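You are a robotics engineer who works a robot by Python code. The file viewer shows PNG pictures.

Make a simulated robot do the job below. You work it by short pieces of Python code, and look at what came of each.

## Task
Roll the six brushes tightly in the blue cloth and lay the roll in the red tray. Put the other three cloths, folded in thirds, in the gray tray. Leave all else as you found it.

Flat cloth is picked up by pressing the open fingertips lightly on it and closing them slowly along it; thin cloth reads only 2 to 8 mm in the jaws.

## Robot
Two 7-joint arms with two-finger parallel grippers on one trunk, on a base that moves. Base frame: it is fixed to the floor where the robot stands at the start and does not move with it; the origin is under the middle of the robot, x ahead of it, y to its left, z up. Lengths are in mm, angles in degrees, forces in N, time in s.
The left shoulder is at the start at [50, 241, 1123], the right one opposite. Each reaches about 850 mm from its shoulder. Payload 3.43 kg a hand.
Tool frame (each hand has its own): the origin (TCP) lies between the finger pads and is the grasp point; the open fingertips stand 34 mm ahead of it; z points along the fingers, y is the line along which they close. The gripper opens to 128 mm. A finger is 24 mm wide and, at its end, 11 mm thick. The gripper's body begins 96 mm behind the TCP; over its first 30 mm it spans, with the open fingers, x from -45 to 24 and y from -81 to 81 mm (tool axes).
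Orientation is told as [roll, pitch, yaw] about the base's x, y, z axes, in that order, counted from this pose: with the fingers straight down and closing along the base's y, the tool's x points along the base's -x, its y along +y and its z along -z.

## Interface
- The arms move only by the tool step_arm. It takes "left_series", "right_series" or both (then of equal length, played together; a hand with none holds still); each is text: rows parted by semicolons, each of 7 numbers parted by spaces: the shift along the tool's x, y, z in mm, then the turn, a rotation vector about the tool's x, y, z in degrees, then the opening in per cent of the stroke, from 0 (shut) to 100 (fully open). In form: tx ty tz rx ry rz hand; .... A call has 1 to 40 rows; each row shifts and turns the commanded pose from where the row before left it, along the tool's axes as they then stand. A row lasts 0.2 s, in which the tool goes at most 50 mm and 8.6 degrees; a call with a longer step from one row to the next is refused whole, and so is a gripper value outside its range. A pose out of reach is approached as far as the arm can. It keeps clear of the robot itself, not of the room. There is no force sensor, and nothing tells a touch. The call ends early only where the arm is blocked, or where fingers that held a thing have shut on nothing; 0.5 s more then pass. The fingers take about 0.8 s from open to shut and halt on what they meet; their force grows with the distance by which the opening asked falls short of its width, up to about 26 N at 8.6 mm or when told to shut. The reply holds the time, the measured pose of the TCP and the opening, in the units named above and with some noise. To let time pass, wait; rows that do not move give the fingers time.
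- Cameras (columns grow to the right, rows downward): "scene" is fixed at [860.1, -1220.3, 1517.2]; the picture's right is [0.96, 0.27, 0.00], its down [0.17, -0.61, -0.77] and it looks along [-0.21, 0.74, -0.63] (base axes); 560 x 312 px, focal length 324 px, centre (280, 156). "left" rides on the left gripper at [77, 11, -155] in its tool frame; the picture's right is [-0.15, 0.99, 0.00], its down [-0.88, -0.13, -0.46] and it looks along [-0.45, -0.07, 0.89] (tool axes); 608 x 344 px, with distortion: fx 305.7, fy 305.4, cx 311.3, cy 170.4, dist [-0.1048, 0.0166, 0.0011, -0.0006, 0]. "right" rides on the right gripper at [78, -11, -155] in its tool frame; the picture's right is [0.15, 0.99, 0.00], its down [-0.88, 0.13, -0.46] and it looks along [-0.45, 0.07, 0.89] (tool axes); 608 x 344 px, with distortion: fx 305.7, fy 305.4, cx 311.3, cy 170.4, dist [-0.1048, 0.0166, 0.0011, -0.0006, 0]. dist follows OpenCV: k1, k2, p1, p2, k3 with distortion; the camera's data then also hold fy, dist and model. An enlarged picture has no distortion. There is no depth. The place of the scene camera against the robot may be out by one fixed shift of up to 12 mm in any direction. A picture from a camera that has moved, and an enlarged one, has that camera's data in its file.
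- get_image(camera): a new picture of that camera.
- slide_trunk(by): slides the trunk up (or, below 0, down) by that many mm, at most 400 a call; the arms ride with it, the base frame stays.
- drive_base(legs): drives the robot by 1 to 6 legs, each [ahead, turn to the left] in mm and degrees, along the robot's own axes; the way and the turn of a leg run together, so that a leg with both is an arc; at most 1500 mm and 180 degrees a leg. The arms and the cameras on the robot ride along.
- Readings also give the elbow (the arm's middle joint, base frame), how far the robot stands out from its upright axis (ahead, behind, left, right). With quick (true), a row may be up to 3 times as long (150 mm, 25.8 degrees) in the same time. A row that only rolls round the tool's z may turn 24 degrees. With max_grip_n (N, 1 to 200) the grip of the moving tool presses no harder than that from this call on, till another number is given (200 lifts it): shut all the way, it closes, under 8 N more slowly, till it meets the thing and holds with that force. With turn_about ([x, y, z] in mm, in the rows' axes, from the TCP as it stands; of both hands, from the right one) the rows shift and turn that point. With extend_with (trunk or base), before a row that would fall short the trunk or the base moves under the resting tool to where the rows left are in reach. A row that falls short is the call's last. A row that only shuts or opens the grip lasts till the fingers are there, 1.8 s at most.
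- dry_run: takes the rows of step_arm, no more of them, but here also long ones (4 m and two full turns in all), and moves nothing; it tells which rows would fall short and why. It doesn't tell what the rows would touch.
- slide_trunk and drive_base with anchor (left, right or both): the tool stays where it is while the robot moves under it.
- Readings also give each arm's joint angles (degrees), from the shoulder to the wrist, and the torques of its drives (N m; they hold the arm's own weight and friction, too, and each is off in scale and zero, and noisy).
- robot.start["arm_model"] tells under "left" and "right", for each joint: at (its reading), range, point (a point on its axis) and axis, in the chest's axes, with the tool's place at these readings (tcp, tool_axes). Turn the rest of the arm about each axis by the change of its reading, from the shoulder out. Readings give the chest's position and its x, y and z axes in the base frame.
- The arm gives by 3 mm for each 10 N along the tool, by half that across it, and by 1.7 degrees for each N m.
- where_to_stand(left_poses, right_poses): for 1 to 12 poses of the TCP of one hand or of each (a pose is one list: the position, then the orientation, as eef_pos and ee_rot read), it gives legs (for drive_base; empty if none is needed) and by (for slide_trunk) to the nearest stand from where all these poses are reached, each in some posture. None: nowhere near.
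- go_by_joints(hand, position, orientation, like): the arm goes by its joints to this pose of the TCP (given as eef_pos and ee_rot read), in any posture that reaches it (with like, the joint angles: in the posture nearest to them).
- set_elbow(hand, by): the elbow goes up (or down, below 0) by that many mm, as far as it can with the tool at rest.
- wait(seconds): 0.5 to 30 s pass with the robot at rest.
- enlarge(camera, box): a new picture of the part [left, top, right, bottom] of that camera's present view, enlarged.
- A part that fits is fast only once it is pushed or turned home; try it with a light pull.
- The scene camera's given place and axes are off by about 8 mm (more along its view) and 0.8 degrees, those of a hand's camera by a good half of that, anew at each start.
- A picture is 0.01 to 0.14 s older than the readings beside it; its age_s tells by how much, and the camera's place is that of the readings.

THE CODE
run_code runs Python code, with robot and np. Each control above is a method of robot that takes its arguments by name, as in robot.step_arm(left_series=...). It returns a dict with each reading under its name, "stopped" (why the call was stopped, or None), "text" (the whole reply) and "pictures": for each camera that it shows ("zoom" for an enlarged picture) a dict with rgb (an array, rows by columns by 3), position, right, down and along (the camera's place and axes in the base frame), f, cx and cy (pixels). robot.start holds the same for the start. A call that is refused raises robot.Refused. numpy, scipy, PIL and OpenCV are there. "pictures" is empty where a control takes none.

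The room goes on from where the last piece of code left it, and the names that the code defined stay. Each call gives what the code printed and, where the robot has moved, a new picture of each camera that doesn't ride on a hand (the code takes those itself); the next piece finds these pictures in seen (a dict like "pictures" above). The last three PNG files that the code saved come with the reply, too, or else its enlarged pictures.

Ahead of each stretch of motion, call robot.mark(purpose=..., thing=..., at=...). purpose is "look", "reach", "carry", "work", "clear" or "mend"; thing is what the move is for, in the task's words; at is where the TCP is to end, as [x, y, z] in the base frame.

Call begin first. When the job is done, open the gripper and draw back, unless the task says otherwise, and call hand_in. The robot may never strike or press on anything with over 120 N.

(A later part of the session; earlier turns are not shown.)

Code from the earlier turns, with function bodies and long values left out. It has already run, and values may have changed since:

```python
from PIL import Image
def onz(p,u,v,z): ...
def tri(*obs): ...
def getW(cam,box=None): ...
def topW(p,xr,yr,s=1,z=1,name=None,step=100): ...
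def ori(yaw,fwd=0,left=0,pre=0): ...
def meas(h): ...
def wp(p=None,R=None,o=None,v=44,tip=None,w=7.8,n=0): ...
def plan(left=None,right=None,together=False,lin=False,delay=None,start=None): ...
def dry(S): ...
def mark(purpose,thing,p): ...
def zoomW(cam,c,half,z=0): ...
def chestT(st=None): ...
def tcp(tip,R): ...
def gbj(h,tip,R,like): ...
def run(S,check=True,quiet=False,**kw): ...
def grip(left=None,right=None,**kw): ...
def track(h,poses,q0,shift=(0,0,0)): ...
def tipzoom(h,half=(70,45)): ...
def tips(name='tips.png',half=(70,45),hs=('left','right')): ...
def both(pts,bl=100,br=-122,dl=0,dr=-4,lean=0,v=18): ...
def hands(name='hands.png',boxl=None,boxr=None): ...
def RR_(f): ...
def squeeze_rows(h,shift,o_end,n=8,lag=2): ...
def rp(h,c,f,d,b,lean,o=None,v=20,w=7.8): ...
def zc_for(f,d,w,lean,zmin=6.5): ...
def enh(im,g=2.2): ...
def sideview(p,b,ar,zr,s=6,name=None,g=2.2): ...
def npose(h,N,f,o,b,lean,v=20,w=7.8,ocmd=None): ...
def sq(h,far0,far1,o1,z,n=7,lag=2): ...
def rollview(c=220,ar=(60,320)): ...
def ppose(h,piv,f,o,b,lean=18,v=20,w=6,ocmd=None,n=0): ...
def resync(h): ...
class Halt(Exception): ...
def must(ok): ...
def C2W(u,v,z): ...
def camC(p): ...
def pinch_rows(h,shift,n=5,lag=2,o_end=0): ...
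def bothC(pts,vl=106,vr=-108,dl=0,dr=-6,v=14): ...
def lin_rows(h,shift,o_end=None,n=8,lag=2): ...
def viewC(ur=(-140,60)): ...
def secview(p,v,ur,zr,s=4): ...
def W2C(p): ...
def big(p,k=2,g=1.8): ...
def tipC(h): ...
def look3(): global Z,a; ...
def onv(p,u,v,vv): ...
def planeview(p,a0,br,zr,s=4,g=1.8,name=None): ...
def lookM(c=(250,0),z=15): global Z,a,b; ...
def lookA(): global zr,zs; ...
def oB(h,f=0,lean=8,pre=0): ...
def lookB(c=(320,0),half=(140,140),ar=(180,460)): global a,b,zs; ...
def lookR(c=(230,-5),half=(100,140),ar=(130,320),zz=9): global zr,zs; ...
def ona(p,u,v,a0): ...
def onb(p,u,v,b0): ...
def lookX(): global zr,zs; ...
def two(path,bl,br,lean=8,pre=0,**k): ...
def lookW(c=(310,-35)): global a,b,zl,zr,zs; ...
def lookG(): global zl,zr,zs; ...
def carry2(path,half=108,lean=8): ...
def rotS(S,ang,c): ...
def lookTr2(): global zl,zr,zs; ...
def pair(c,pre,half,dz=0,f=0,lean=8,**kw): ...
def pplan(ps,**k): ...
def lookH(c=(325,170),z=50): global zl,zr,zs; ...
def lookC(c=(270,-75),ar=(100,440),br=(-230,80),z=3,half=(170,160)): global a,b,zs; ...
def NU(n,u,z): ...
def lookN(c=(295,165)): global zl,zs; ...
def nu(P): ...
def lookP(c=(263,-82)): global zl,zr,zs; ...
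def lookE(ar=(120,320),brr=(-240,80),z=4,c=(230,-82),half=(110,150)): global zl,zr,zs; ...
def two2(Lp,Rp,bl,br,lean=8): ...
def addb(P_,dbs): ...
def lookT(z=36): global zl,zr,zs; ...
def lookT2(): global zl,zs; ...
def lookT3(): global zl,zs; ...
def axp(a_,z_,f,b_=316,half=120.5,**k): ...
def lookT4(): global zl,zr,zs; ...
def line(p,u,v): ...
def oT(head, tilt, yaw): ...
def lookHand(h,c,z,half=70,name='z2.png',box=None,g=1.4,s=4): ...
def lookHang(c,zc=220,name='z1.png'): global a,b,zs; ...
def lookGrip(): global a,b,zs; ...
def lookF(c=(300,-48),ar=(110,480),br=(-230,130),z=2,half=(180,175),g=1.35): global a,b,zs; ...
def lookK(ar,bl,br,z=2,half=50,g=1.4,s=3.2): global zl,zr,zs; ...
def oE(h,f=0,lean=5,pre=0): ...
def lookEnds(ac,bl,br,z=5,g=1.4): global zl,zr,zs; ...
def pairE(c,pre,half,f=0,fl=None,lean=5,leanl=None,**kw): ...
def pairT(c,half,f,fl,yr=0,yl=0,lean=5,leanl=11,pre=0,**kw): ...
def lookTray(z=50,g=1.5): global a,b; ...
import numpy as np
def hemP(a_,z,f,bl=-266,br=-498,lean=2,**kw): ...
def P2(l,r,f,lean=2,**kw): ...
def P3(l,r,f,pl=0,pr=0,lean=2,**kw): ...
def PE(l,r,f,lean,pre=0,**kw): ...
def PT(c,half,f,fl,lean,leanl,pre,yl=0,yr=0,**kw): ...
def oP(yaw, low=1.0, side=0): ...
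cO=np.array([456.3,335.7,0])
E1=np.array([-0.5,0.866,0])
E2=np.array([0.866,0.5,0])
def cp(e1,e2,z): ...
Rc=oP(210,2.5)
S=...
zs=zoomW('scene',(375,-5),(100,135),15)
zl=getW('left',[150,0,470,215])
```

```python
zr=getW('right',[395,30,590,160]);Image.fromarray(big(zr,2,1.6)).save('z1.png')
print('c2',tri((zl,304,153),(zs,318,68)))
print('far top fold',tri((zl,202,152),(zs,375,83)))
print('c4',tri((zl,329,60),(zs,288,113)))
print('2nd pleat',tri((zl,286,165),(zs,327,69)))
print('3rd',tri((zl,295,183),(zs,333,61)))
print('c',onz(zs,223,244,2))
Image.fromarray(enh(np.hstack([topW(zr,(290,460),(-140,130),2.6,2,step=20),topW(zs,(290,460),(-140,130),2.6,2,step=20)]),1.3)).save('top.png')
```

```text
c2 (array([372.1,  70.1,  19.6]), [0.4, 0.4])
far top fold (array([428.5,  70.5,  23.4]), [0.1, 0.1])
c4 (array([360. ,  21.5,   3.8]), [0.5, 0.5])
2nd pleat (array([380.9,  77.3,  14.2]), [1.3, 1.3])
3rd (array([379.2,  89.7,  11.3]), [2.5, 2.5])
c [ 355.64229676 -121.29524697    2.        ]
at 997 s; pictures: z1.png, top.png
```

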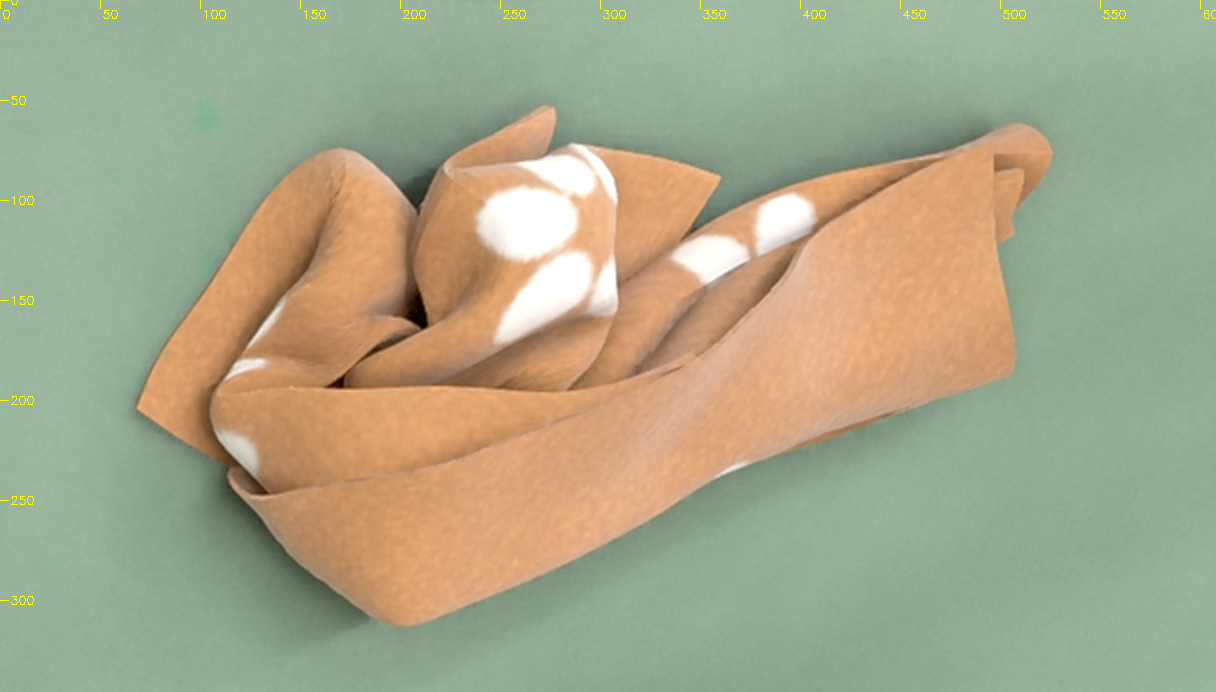

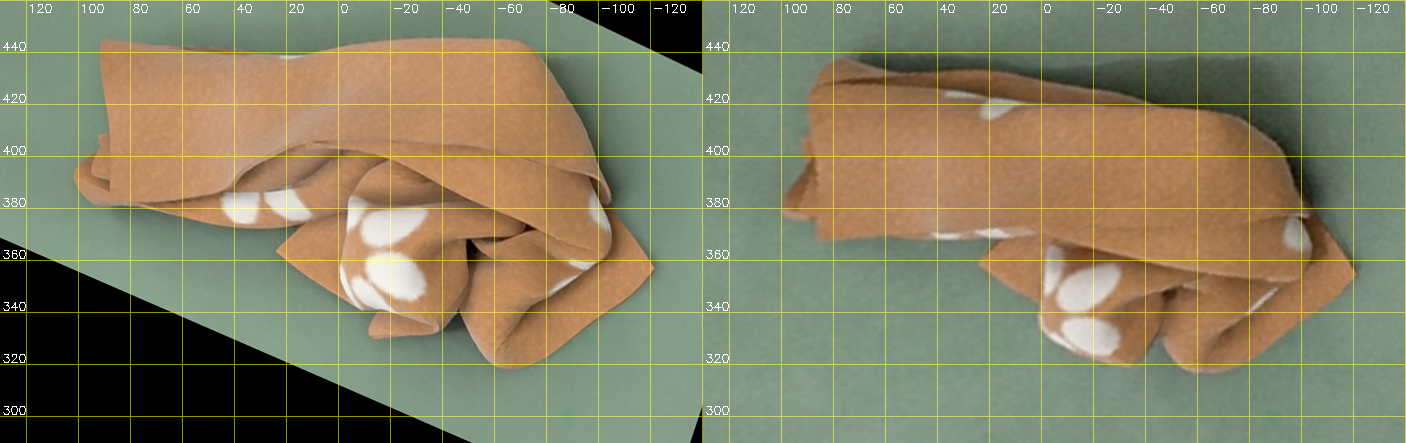

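```python
def poly(P,n=12):
    P=np.array(P,float);return np.vstack([np.linspace(P[i],P[i+1],n) for i in range(len(P)-1)])
hemR=[(497,73),(470,83),(440,96),(415,111),(403,122),(392,141),(375,158),(355,174),(330,184),(300,196)]
hemL=poly([(304,153),(302,110),(299,70),(296,35),(292,0)])
for e in hemR[:6]:
    best=min([tri((zl,*q),(zr,*e)) for q in hemL],key=lambda r:r[1][0]);print(e,best)
print('3rd pleat silhouette');
for q in [(304,130),(311,100),(312,60),(310,20)]: print(q,onz(zl,*q,7).round(1))
print('flower',tri((zl,303,78),(zr,391,108)),tri((zl,303,38),(zr,357,130)))
print('2nd corner',tri((zl,286,165),(zr,511,85)))
zr2=getW('right',[505,40,590,110]);Image.fromarray(big(zr2,2,1.8)).save('z1.png')
zl2=getW('left',[230,0,350,125]);Image.fromarray(big(zl2,2,1.8)).save('z2.png');print(zr2['position'],zl2['position'])
```

```text
(497, 73) (array([372.2,  62. ,  31.3]), [0.2, 0.2])
(470, 83) (array([372.8,  52.4,  28.6]), [0.0, 0.0])
(440, 96) (array([373.8,  41.3,  25.9]), [0.0, 0.0])
(415, 111) (array([375.1,  29. ,  27. ]), [0.0, 0.0])
(403, 122) (array([376. ,  20.2,  31.1]), [0.0, 0.0])
(392, 141) (array([377.6,   7.1,  41.2]), [0.2, 0.2])
3rd pleat silhouette
(304, 130) [372.3  58.7   7. ]
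(311, 100) [368.8  42.3   7. ]
(312, 60) [368.9  21.8   7. ]
(310, 20) [370.6   2.5   7. ]
flower (array([374.4,  30.5,  11.8]), [1.1, 1.1]) (array([375.3,  11.1,  16.2]), [1.6, 1.6])
2nd corner (array([382.7,  75.7,  23.5]), [1.3, 1.3])
[ 238.593526   -222.12335829  346.4136429 ] [367.28049264  31.511132   286.82637629]
at 997 s; pictures: z1.png, z2.png
```

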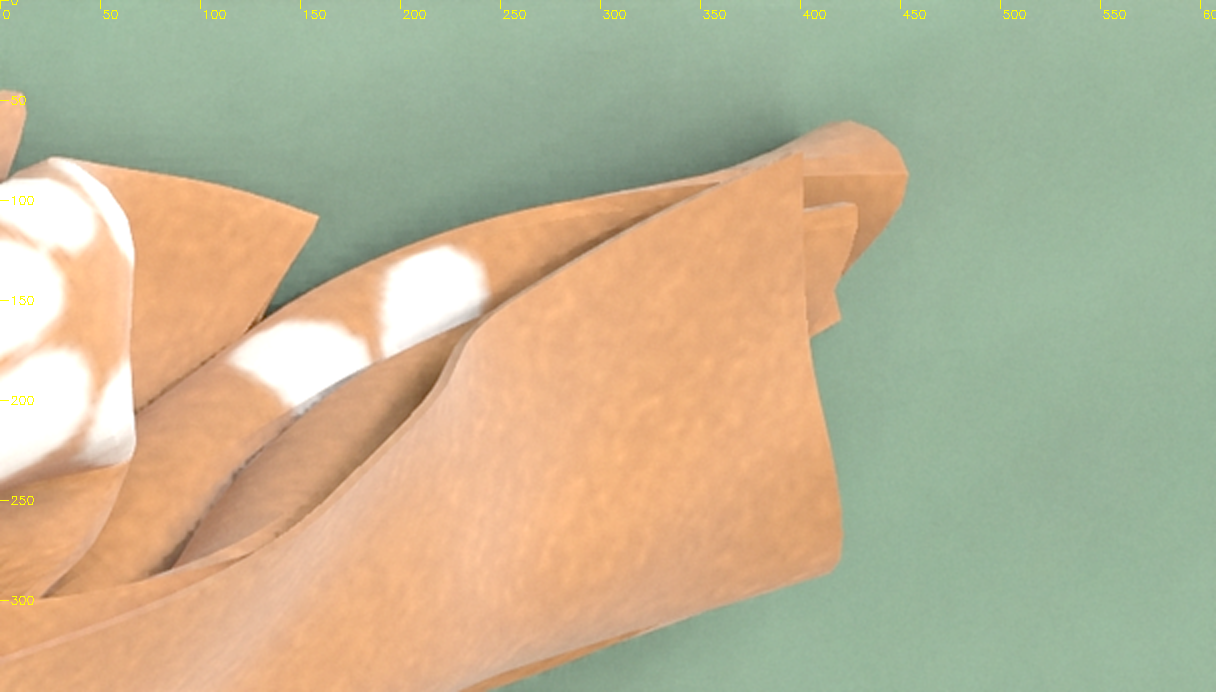

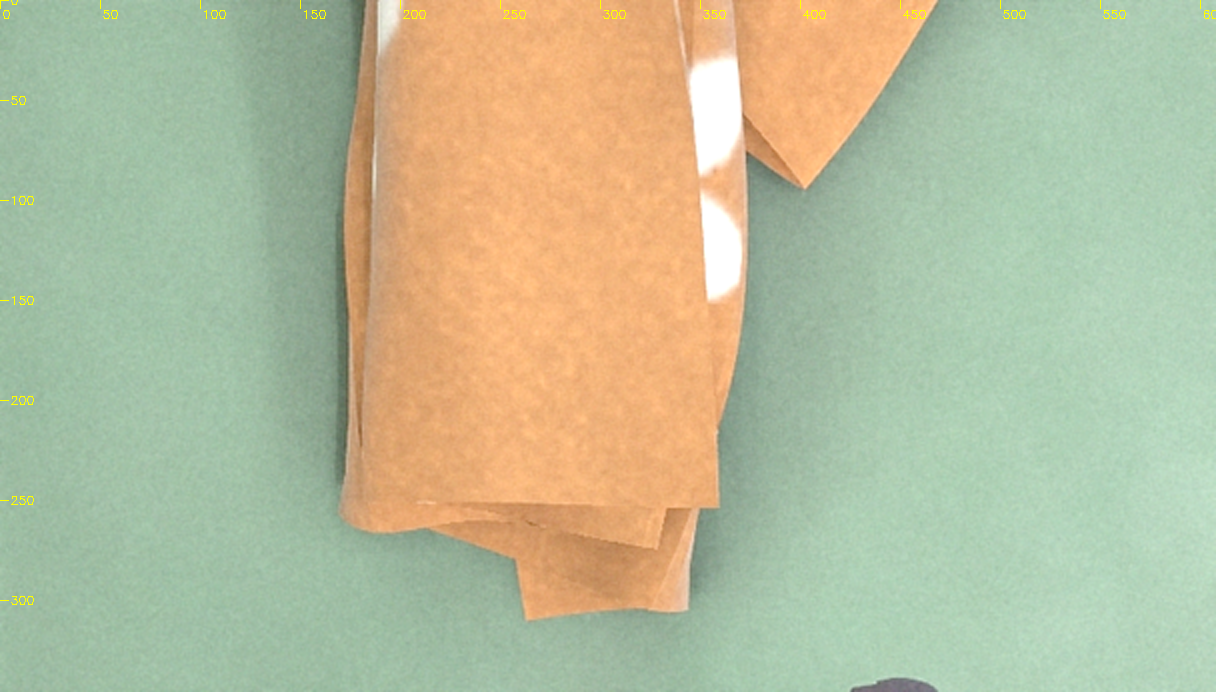

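```python
zs2=zoomW('scene',(395,55),(50,45),15);Image.fromarray(big(zs2,2,1.8)).save('z1.png')
for nm,l,r,s_ in [('c2',(359,253),(401,77),(318,68)),('c4',(403,94),(159,108),(288,113)),('c3',(263,309),(419,160),(357,75)),('2nd',(328,274),(428,104),None),('farfold',(182,251),(420,278),(375,83))]:
    print(nm,'L+R',tri((zl2,*l),(zr2,*r)),'L+S',s_ and tri((zl2,*l),(zs,*s_)),'R+S',s_ and tri((zr2,*r),(zs,*s_)))
```

```text
c2 L+R (array([372.9,  68.7,  24.3]), [1.5, 1.5]) L+S (array([372.1,  70.2,  19.4]), [0.4, 0.4]) R+S (array([373.6,  66.2,  25.4]), [0.5, 0.5])
c4 L+R (array([360.6,  21.3,   6.8]), [1.5, 1.5]) L+S (array([359.7,  22.1,   3.1]), [0.6, 0.6]) R+S (array([361.3,  19.2,   8. ]), [0.5, 0.5])
c3 L+R (array([407.2,  92.6,   2.2]), [1.4, 1.4]) L+S (array([406.2,  94. ,  -1.8]), [0.3, 0.3]) R+S (array([407. ,  88.8,   5. ]), [0.5, 0.5])
2nd L+R (array([382.9,  75.7,  23.7]), [1.5, 1.5]) L+S None R+S None
farfold L+R (array([428.9,  70.1,  25.7]), [0.5, 0.5]) L+S (array([428.6,  70.4,  23.6]), [0.3, 0.3]) R+S (array([428.7,  68.4,  26.6]), [0.5, 0.5])
at 997 s; pictures: z1.png
```

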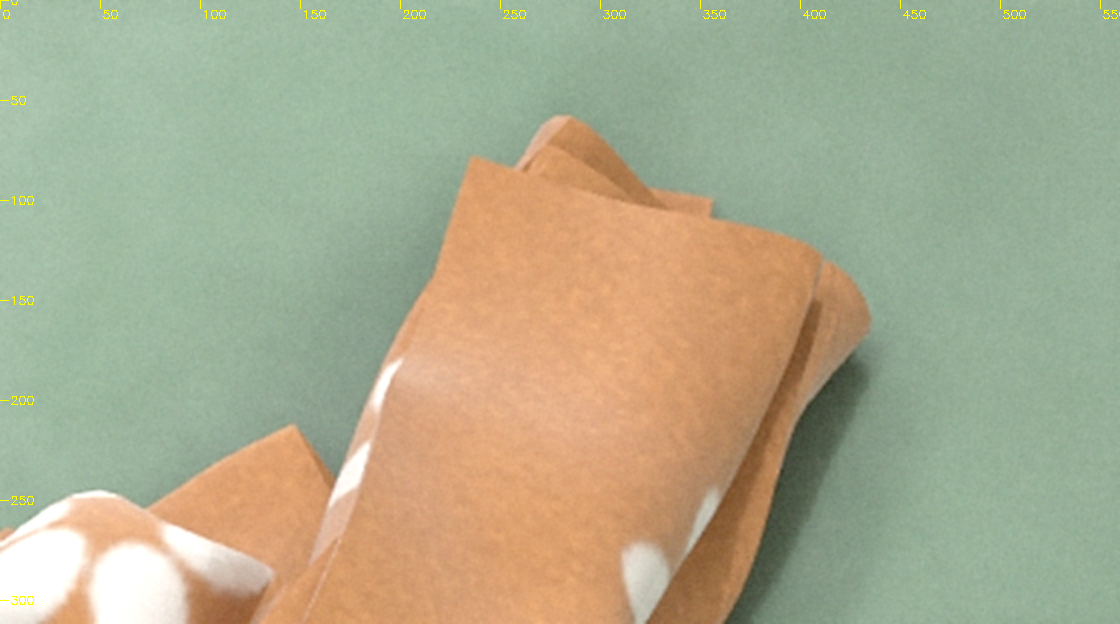

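```python
mark('reach','orange cloth, its second corner',[397,56,53])
Rp=oB('left',f=-20,lean=0,pre=3)
S=plan(left=[wp(tip=[384,58,48],R=Rp,o=38,v=16),wp(tip=[384.5,56,21],v=8)]);print(dry(S))
must(run(S))
zs2=zoomW('scene',(390,55),(50,45),15);Image.fromarray(big(zs2,2,1.8)).save('z1.png')
zr2=getW('right',[505,30,590,100]);Image.fromarray(big(zr2,2,1.8)).save('z3.png')
zl2=getW('left',[230,60,390,190]);Image.fromarray(big(zl2,2,1.8)).save('z2.png')
```

```text
every row is in reach
left tip [384.5  54.8  21.1] err [ 0.1 -1.2  0.1] rerr 0.2 open 38.1 q [91, 21, -104, 50, -70, 97, -59] t 998.6
at 999 s; pictures: scene, z1.png, z3.png, z2.png
```

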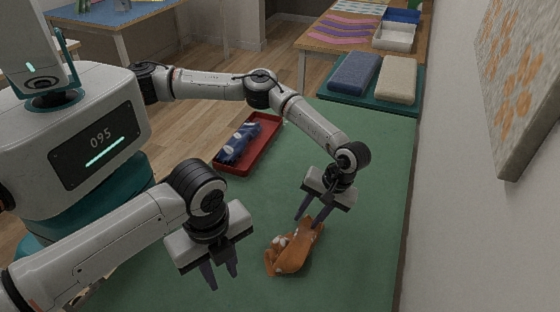

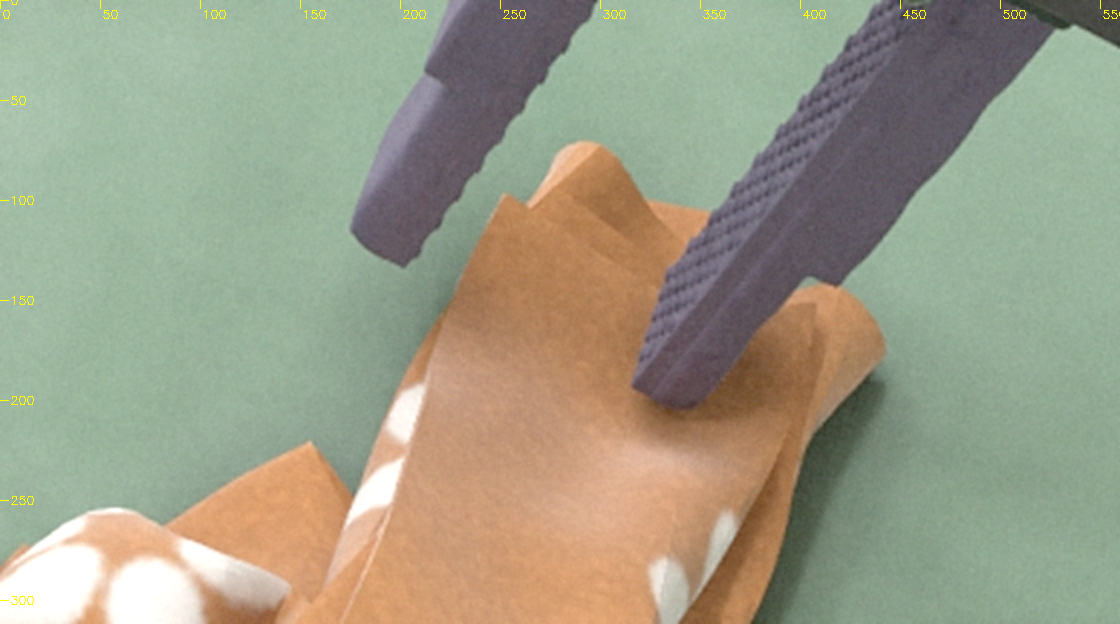

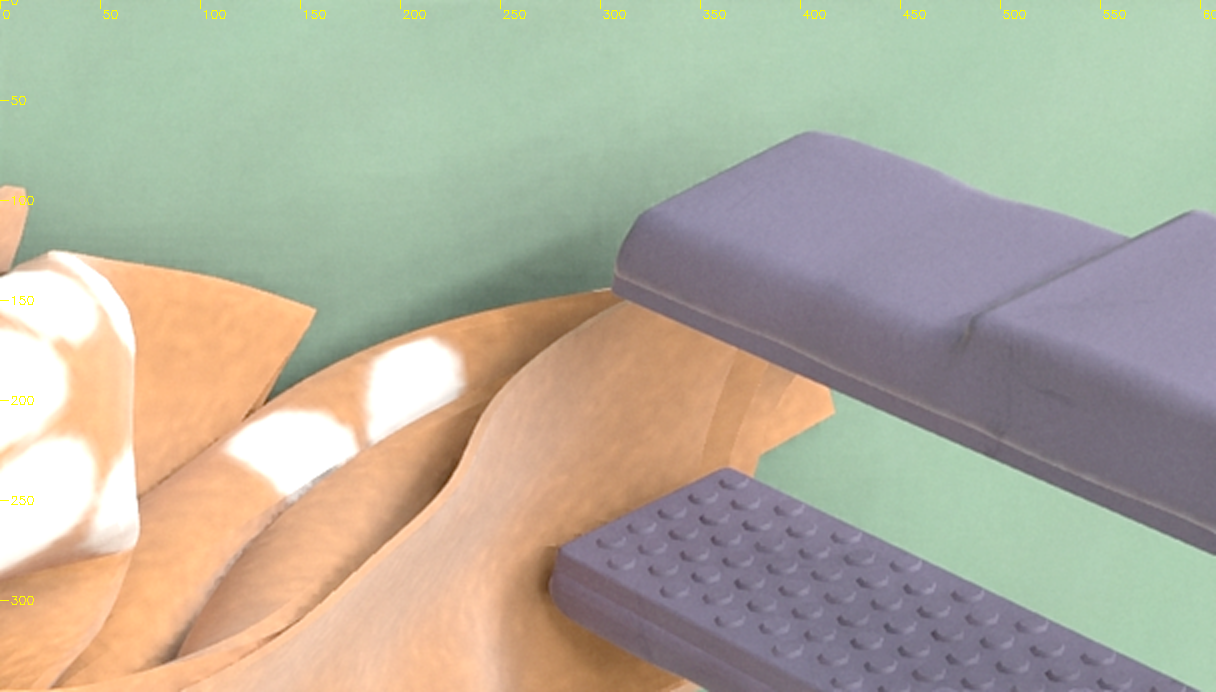

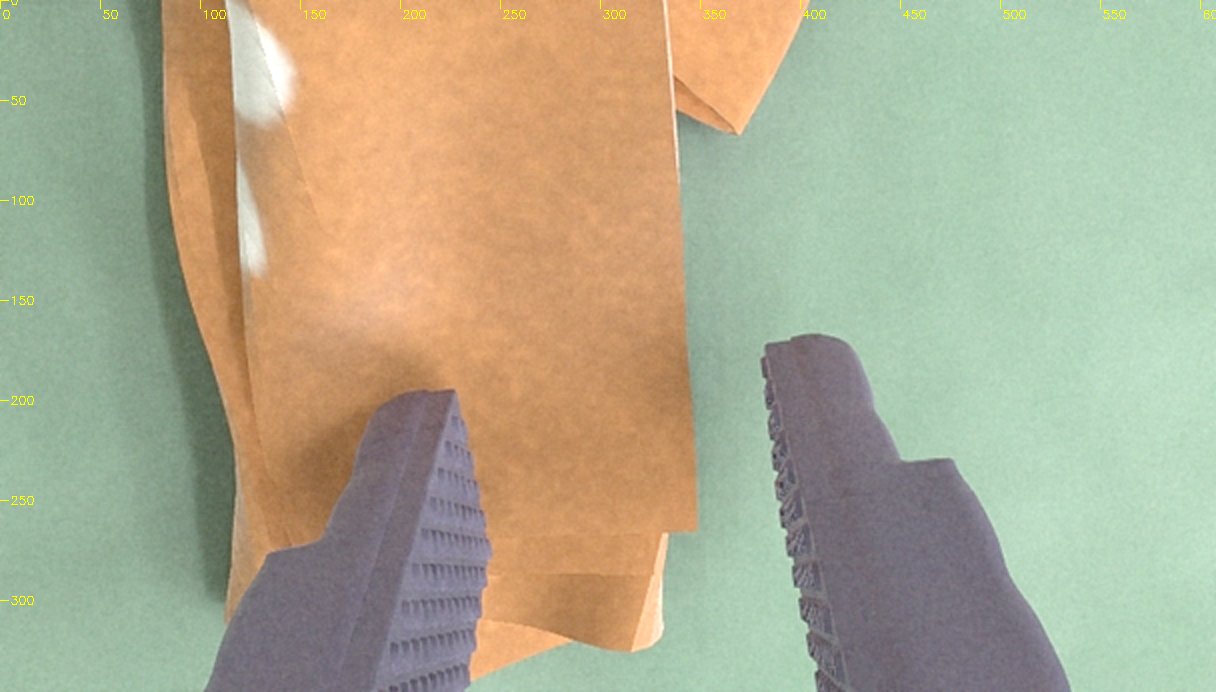

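```python
print('c2',tri((zl2,349,265),(zs2,252,97)))
print('near finger pad corner (b low)',tri((zl2,383,172),(zs2,202,133)),tri((zl2,383,172),(zr2,308,143)))
print('far finger pad corner',tri((zl2,228,195),(zs2,316,194)))
print('3rd top',tri((zl2,316,325),(zs2,292,71)))
p,R,o=meas('left');t=p+R[:,2]*34
for s in(1,-1): print((t+s*R[:,1]*o/2+R[:,0]*12).round(1))
hemL=poly([(349,265),(345,200),(341,140),(338,80),(333,10)])
for e in [(245,115),(235,135),(222,160),(215,185)]:
    print(e,min([tri((zl2,*q),(zs2,*e)) for q in hemL],key=lambda r:r[1][0]))
```

```text
c2 (array([374.4,  70.3,  17.6]), [0.7, 0.7])
near finger pad corner (b low) (array([366.4,  43.3,  26.6]), [0.6, 0.6]) (array([367.1,  42.5,  28.7]), [0.5, 0.5])
far finger pad corner (array([403.5,  46.2,  10.9]), [1.0, 1.0])
3rd top (array([382.6,  89.9,  11.2]), [0.3, 0.3])
[367.2  41.9  27.7]
[403.   43.7  14.5]
(245, 115) (array([377.8,  52.3,  29.7]), [0.0, 0.0])
(235, 135) (array([376.8,  45.7,  27.1]), [0.1, 0.1])
(222, 160) (array([375.7,  36.7,  24.8]), [0.1, 0.1])
(215, 185) (array([379.2,  18.6,  35.5]), [0.0, 0.0])
at 999 s; pictures: none, as the robot has not moved
```

```python
def byfar(h,pad,f,o,pre=3,lean=0):
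    # pose such that the far finger's pad-side tip edge is at 'pad'
    R=oB(h,f=f,lean=lean,pre=pre);y=R[:,1]*np.sign(R[0,1])
    return np.array(pad,float)-y*o/2,R
t,R=byfar('left',[402,56.5,9.6],-9,33)
S=plan(left=[wp(tip=t,R=R,o=33,v=4,w=3)])
must(run(S))
zs2=zoomW('scene',(390,55),(50,45),15);Image.fromarray(big(zs2,2,1.8)).save('z1.png')
zr2=getW('right',[505,30,590,100]);Image.fromarray(big(zr2,2,1.8)).save('z3.png')
zl2=getW('left',[230,60,390,190]);Image.fromarray(big(zl2,2,1.8)).save('z2.png')
p,R,o=meas('left');t=p+R[:,2]*34
for s in(1,-1): print((t+s*R[:,1]*o/2+R[:,0]*12).round(1))
```

```text
left tip [385.3  55.1  12.4] err [-0.5 -0.6  0.2] rerr 0.2 open 33.0 q [94, 30, -105, 71, -76, 85, -48] t 1000.6
[369.6  42.3  15. ]
[402.2  44.    9.8]
at 1001 s; pictures: scene, z1.png, z3.png, z2.png
```

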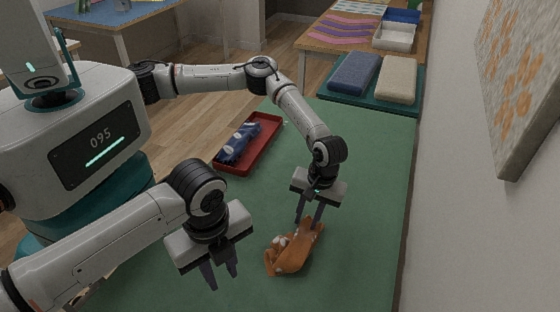

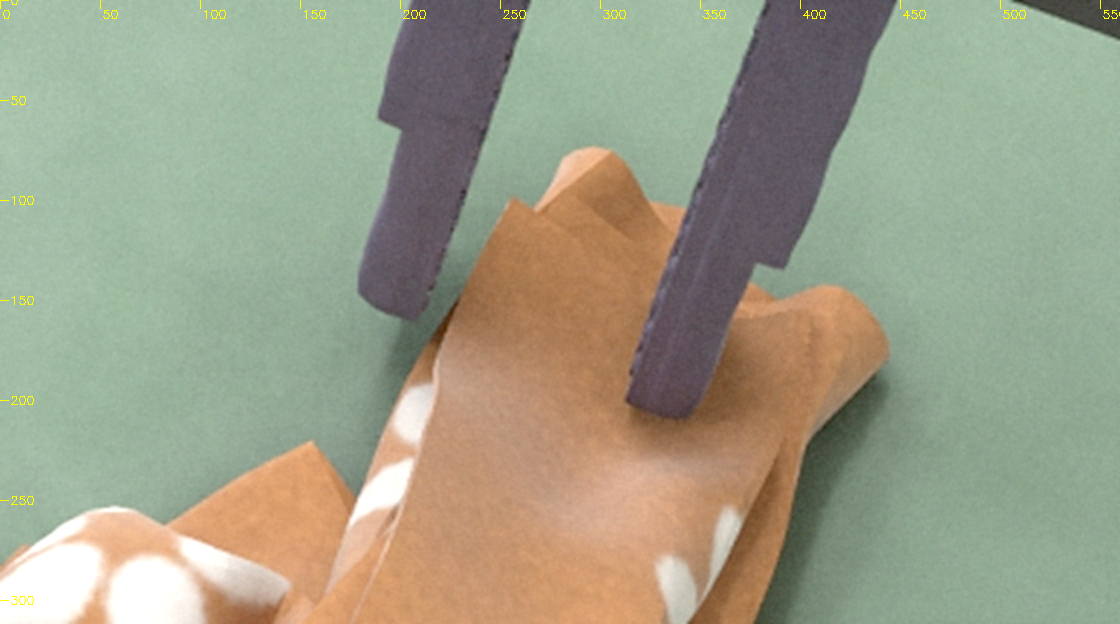

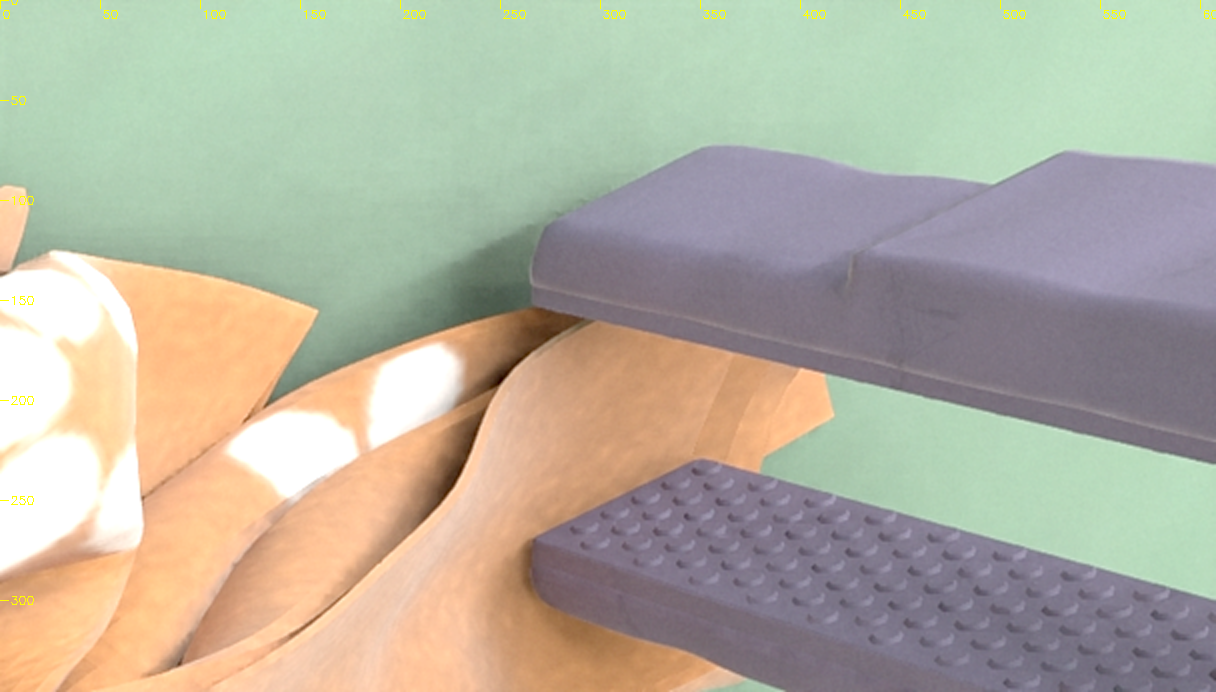

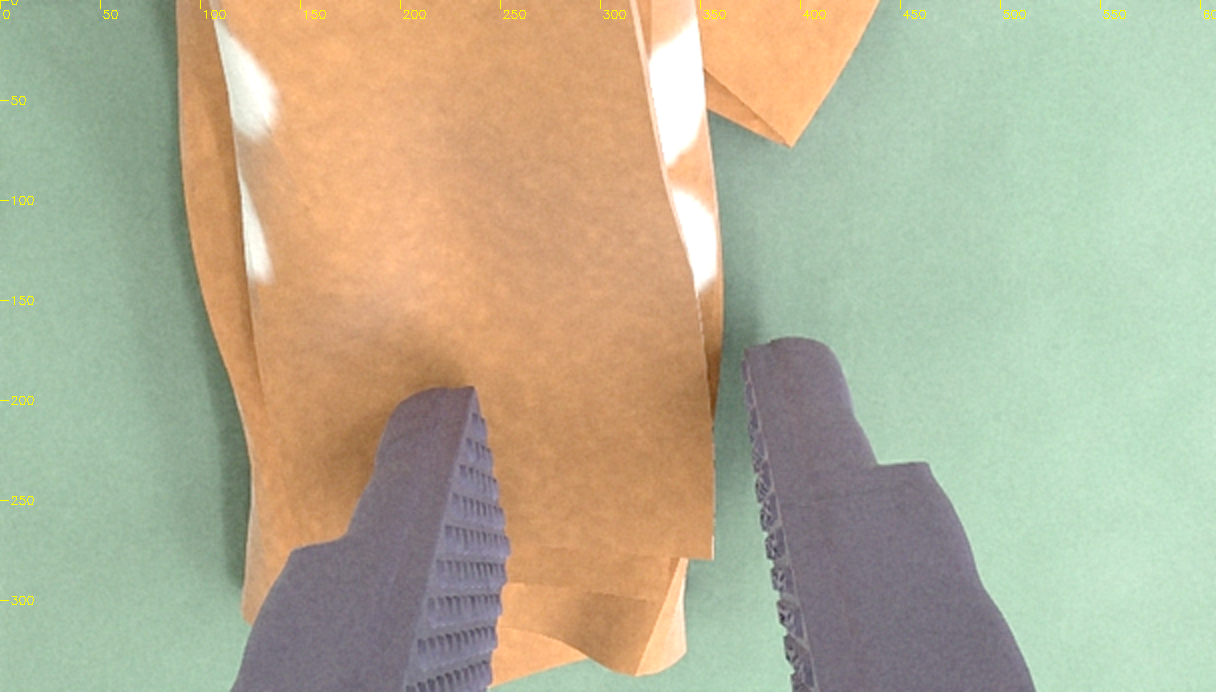

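```python
mark('work','orange cloth, pinch its second corner',[420,56,42])
fs=[-9,-9,-9,-9,-14,-20,-26,-32,-32,-32,-32,-32,-32,-32]
os_=[29.5,26,26,26,26,22.5,22.5,19,15,10,5,0,0,0]
S=[]
for i,(f,o) in enumerate(zip(fs,os_)):
    ol=([33]+os_)[i]   # the fingers lag by about a row
    zp=8.6+8*(np.sin(np.radians(-f))-np.sin(np.radians(9)))
    t,R=byfar('left',[402,56.5,zp],f,max(ol,2));S.append((t-R[:,2]*34,R,o))
print(dry({'left':S}))
must(run({'left':S}))
zs2=zoomW('scene',(390,55),(50,45),15);Image.fromarray(big(zs2,2,1.8)).save('z1.png')
zr2=getW('right',[505,30,590,100]);Image.fromarray(big(zr2,2,1.8)).save('z3.png')
zl2=getW('left',[230,60,390,190]);Image.fromarray(big(zl2,2,1.8)).save('z2.png')
```

```text
left hand would fall short: row 8, 10, 12 (row 8: the arm is stretched; short by 3.0 mm and 4.0 degrees; no clear posture reaches the last pose from here; it does with the base 100.0 mm ahead and 0.0 to the left; it does with the tool turned by [-2.0, -30.0, 0.0] degrees about the base axes; with extend_with the robot looks for a place from which the rows are in reach)
NOT RUN: left hand would fall short: row 8, 10, 12 (row 8: the arm is stretched; short by 3.0 mm and 4.0 degrees; no clear posture reaches the last pose from here; it does with the base 100.0 mm ahead and 0.0 to the left; it does with the tool turned by [-2.0, -30.0, 0.0] degrees about the base axes; with extend_with the robot looks for a place from which the rows are in reach)
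Traceback (most recent call last):
  File "code399", line 10, in <module>
    must(run({'left':S}))
    ~~~~^^^^^^^^^^^^^^^^^
  File "code58", line 4, in must
    if not ok: raise Halt('stopped')
               ^^^^^^^^^^^^^^^^^^^^^
Halt: stopped
at 1001 s; pictures: scene
```

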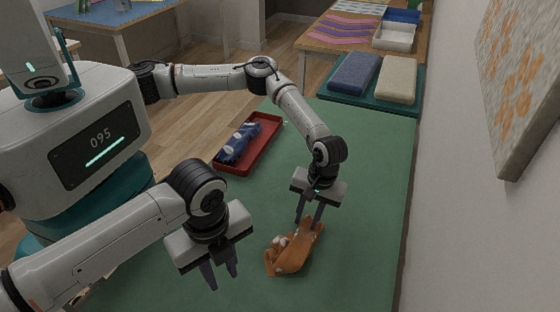

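```python
fs=[-9,-9,-9,-9,-13,-17,-21,-24,-24,-24,-24,-24,-24,-24]
ex=[0,0,0,0,0,0,0,0,0.5,1.5,2.5,3,3,3]
S=[]
for i,(f,o) in enumerate(zip(fs,os_)):
    ol=([33]+os_)[i]
    zp=8.6+8*(np.sin(np.radians(-f))-np.sin(np.radians(9)))+ex[i]
    t,R=byfar('left',[402,56.5,zp],f,max(ol,2));S.append((t-R[:,2]*34,R,o))
print(dry({'left':S}))
must(run({'left':S}))
zs2=zoomW('scene',(390,55),(50,45),15);Image.fromarray(big(zs2,2,1.8)).save('z1.png')
zr2=getW('right',[505,30,590,100]);Image.fromarray(big(zr2,2,1.8)).save('z3.png')
zl2=getW('left',[230,60,390,190]);Image.fromarray(big(zl2,2,1.8)).save('z2.png')
```

```text
every row is in reach
left tip [400.3  55.8  14.5] err [-0.7 -0.6  0.4] rerr 0.2 open 2.4 q [87, 9, -105, 24, -70, 104, -72] t 1003.5
at 1004 s; pictures: scene, z1.png, z3.png, z2.png
```

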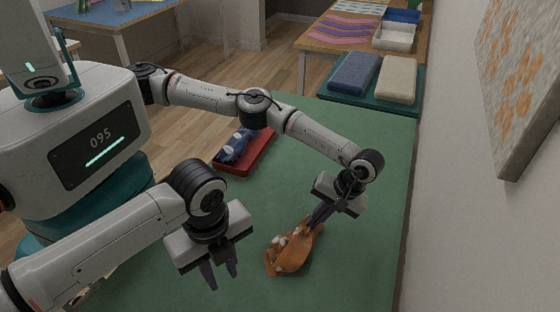

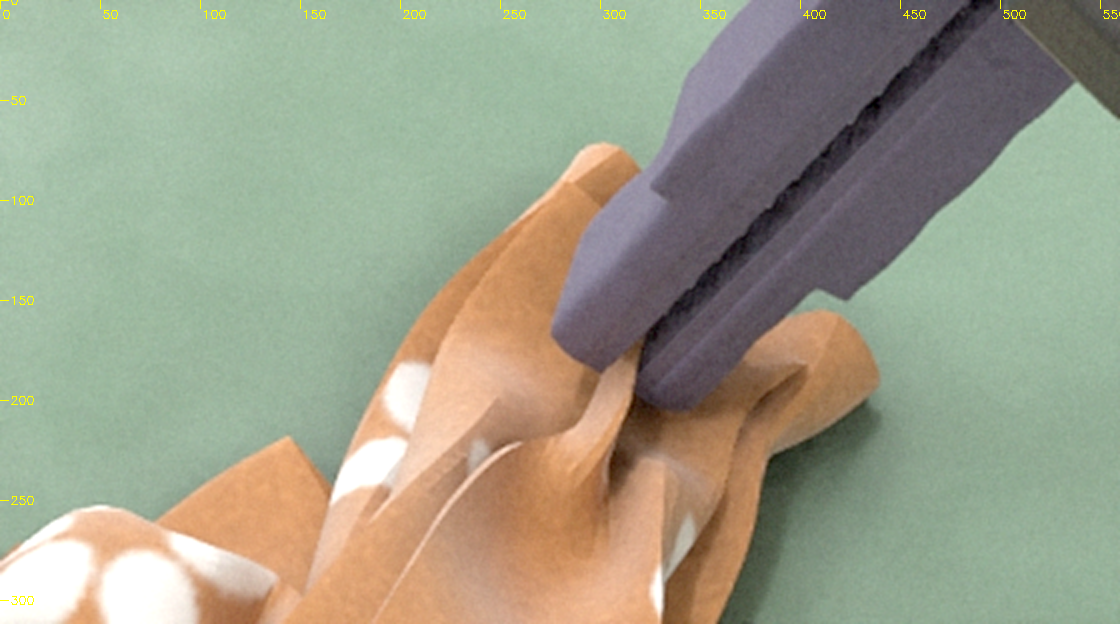

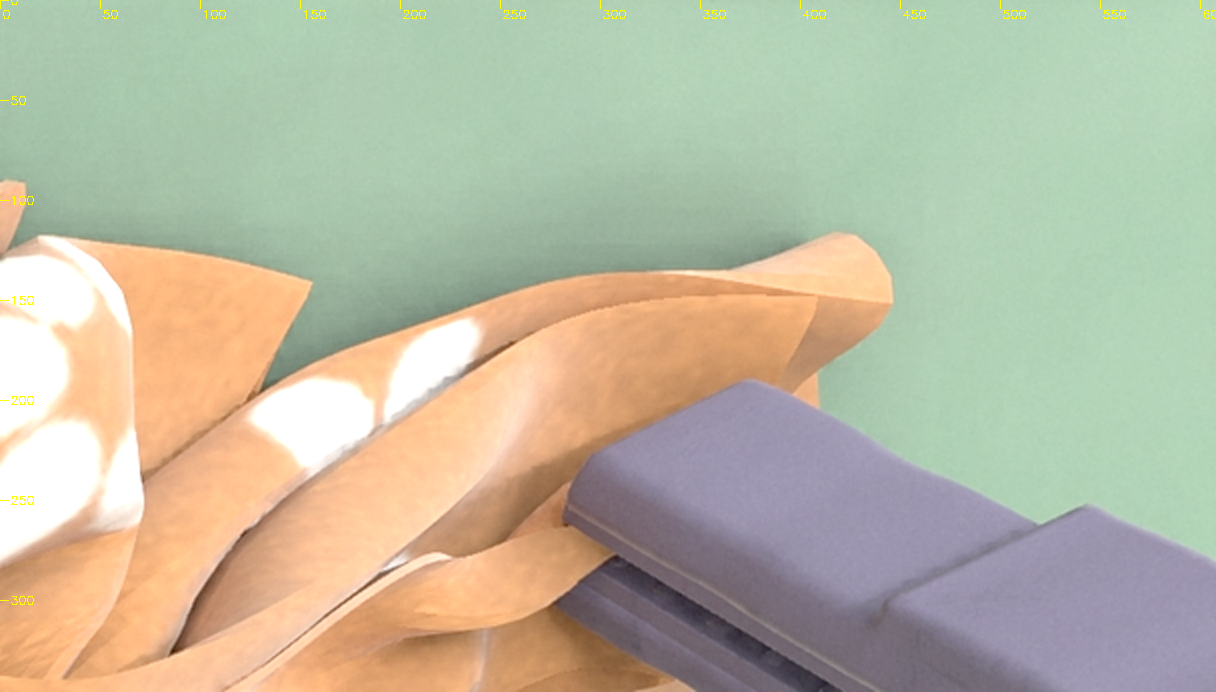

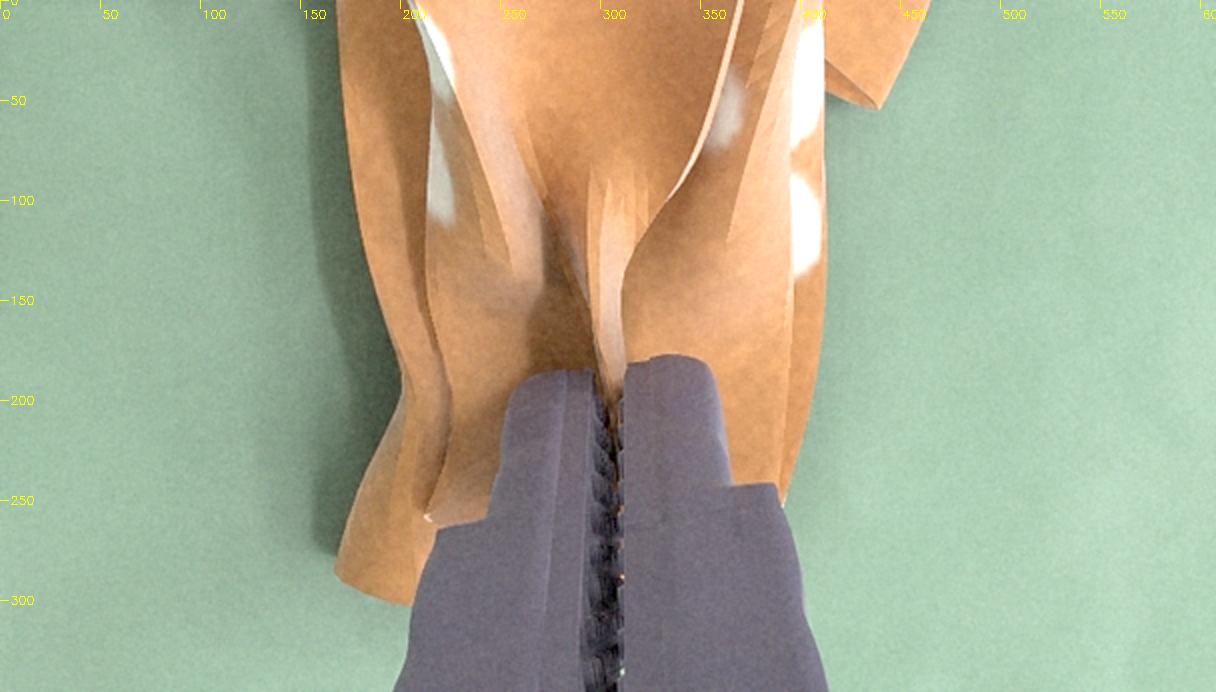

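```python
zs3=zoomW('scene',(360,-95),(50,45),10);Image.fromarray(big(zs3,2,1.8)).save('z1.png')
zr3=getW('right',[400,55,480,135]);Image.fromarray(big(zr3,2,1.8)).save('z2.png')
Image.fromarray(enh(np.hstack([topW(zr3,(310,410),(-140,-50),6,1.5,step=10),topW(zs3,(310,410),(-140,-50),6,1.5,step=10)]),1.4)).save('top.png')
```

```text
at 1004 s; pictures: z1.png, z2.png, top.png
```

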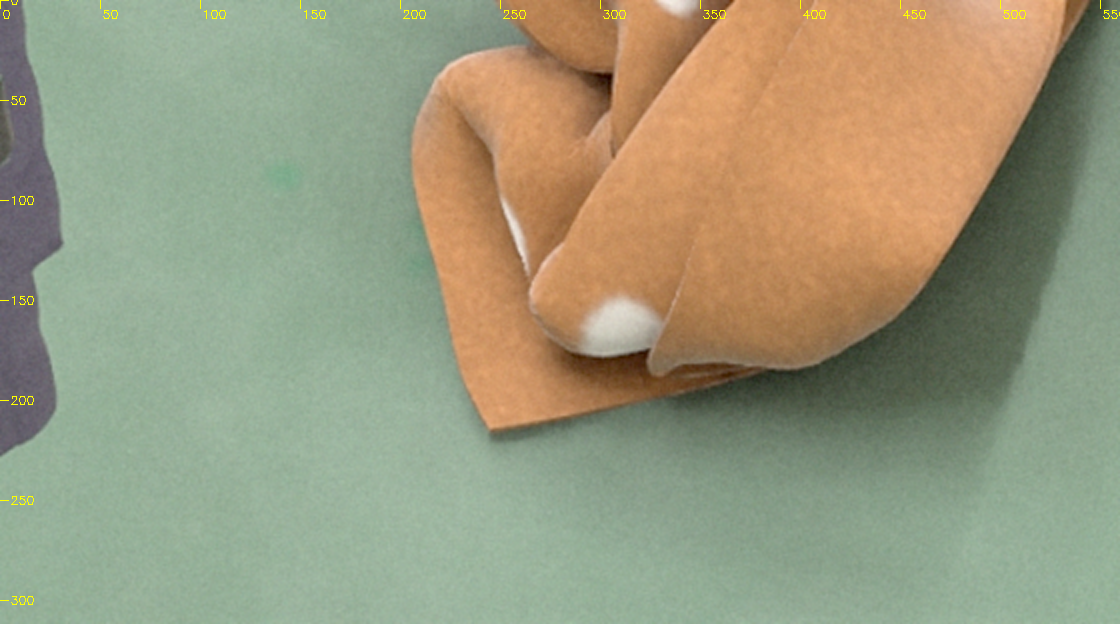

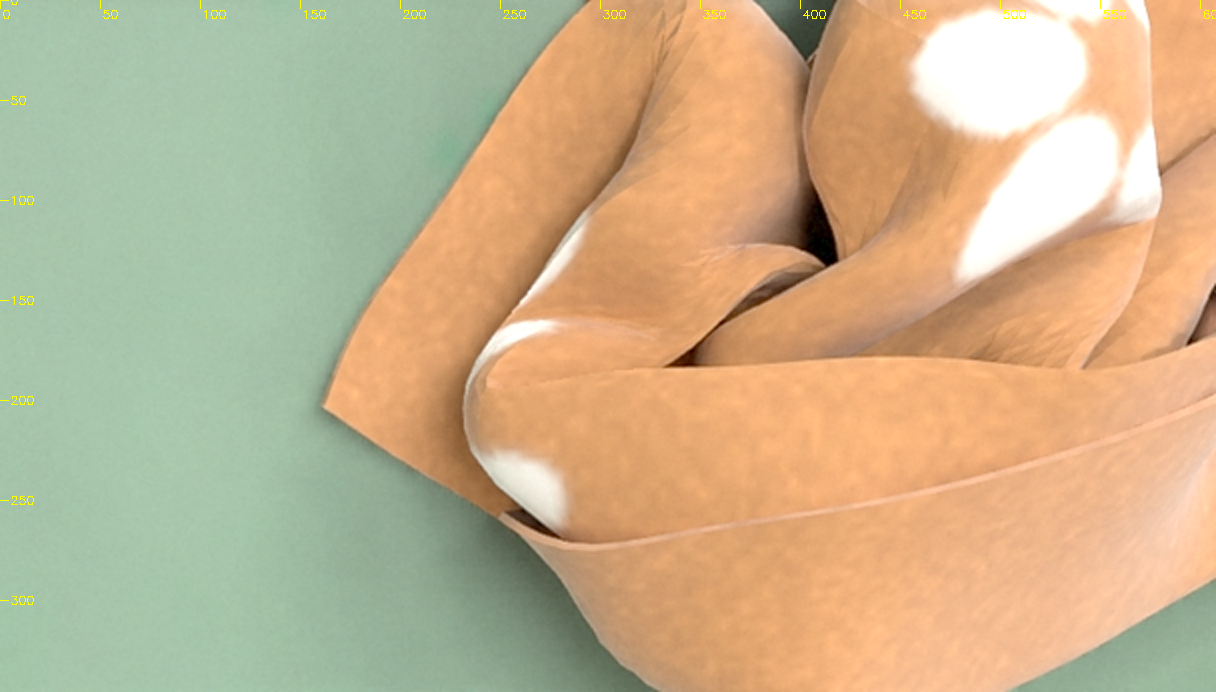

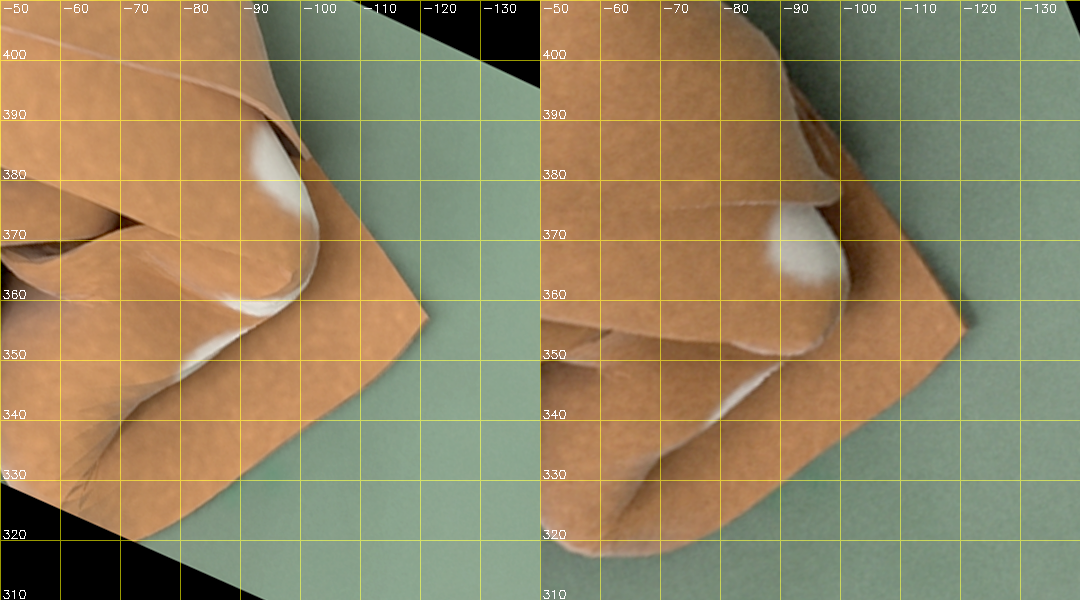

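```python
mark('work','orange cloth, open it out by one corner',[420,30,240])
S=plan(left=[wp(tip=[400,56,50],R=oB('left',f=-16,lean=3,pre=3),v=16),wp(tip=[412,48,130],R=oB('left',f=-8,lean=10,pre=0),v=24),wp(tip=[420,40,205],R=oB('left',f=-2,lean=15,pre=0),v=20)]);print(dry(S))
must(run(S))
zs=zoomW('scene',(380,20),(130,190),60);Image.fromarray(big(zs,2,1.6)).save('z1.png');a,b=hands()
```

```text
every row is in reach
left tip [419.9  40.  205. ] err [-0.  -0.1 -0. ] rerr 0.3 open 2.4 q [107, 33, -94, 64, -66, 95, -57] t 1006.1
at 1007 s; pictures: scene, z1.png, hands.png
```

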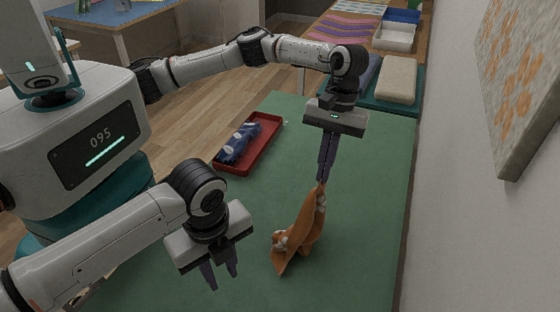

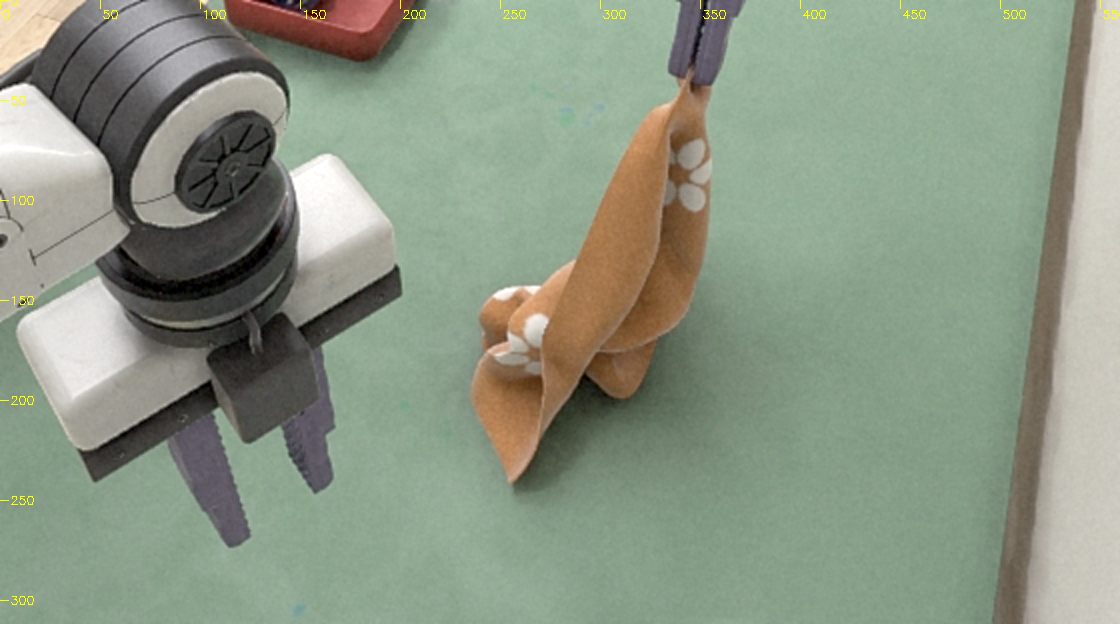

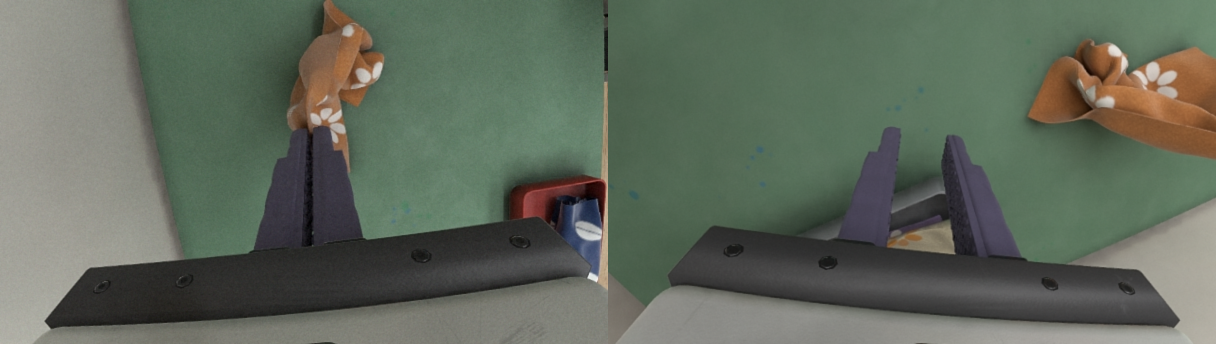

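```python
zs3=zoomW('scene',(370,-85),(55,55),20);Image.fromarray(big(zs3,2,1.8)).save('z1.png')
zr3=getW('right',[405,40,525,150]);Image.fromarray(big(zr3,2,1.8)).save('z2.png')
zl3=getW('left',[280,0,400,80]);Image.fromarray(big(zl3,2,1.8)).save('z3.png')
```

```text
at 1007 s; pictures: z1.png, z2.png, z3.png
```

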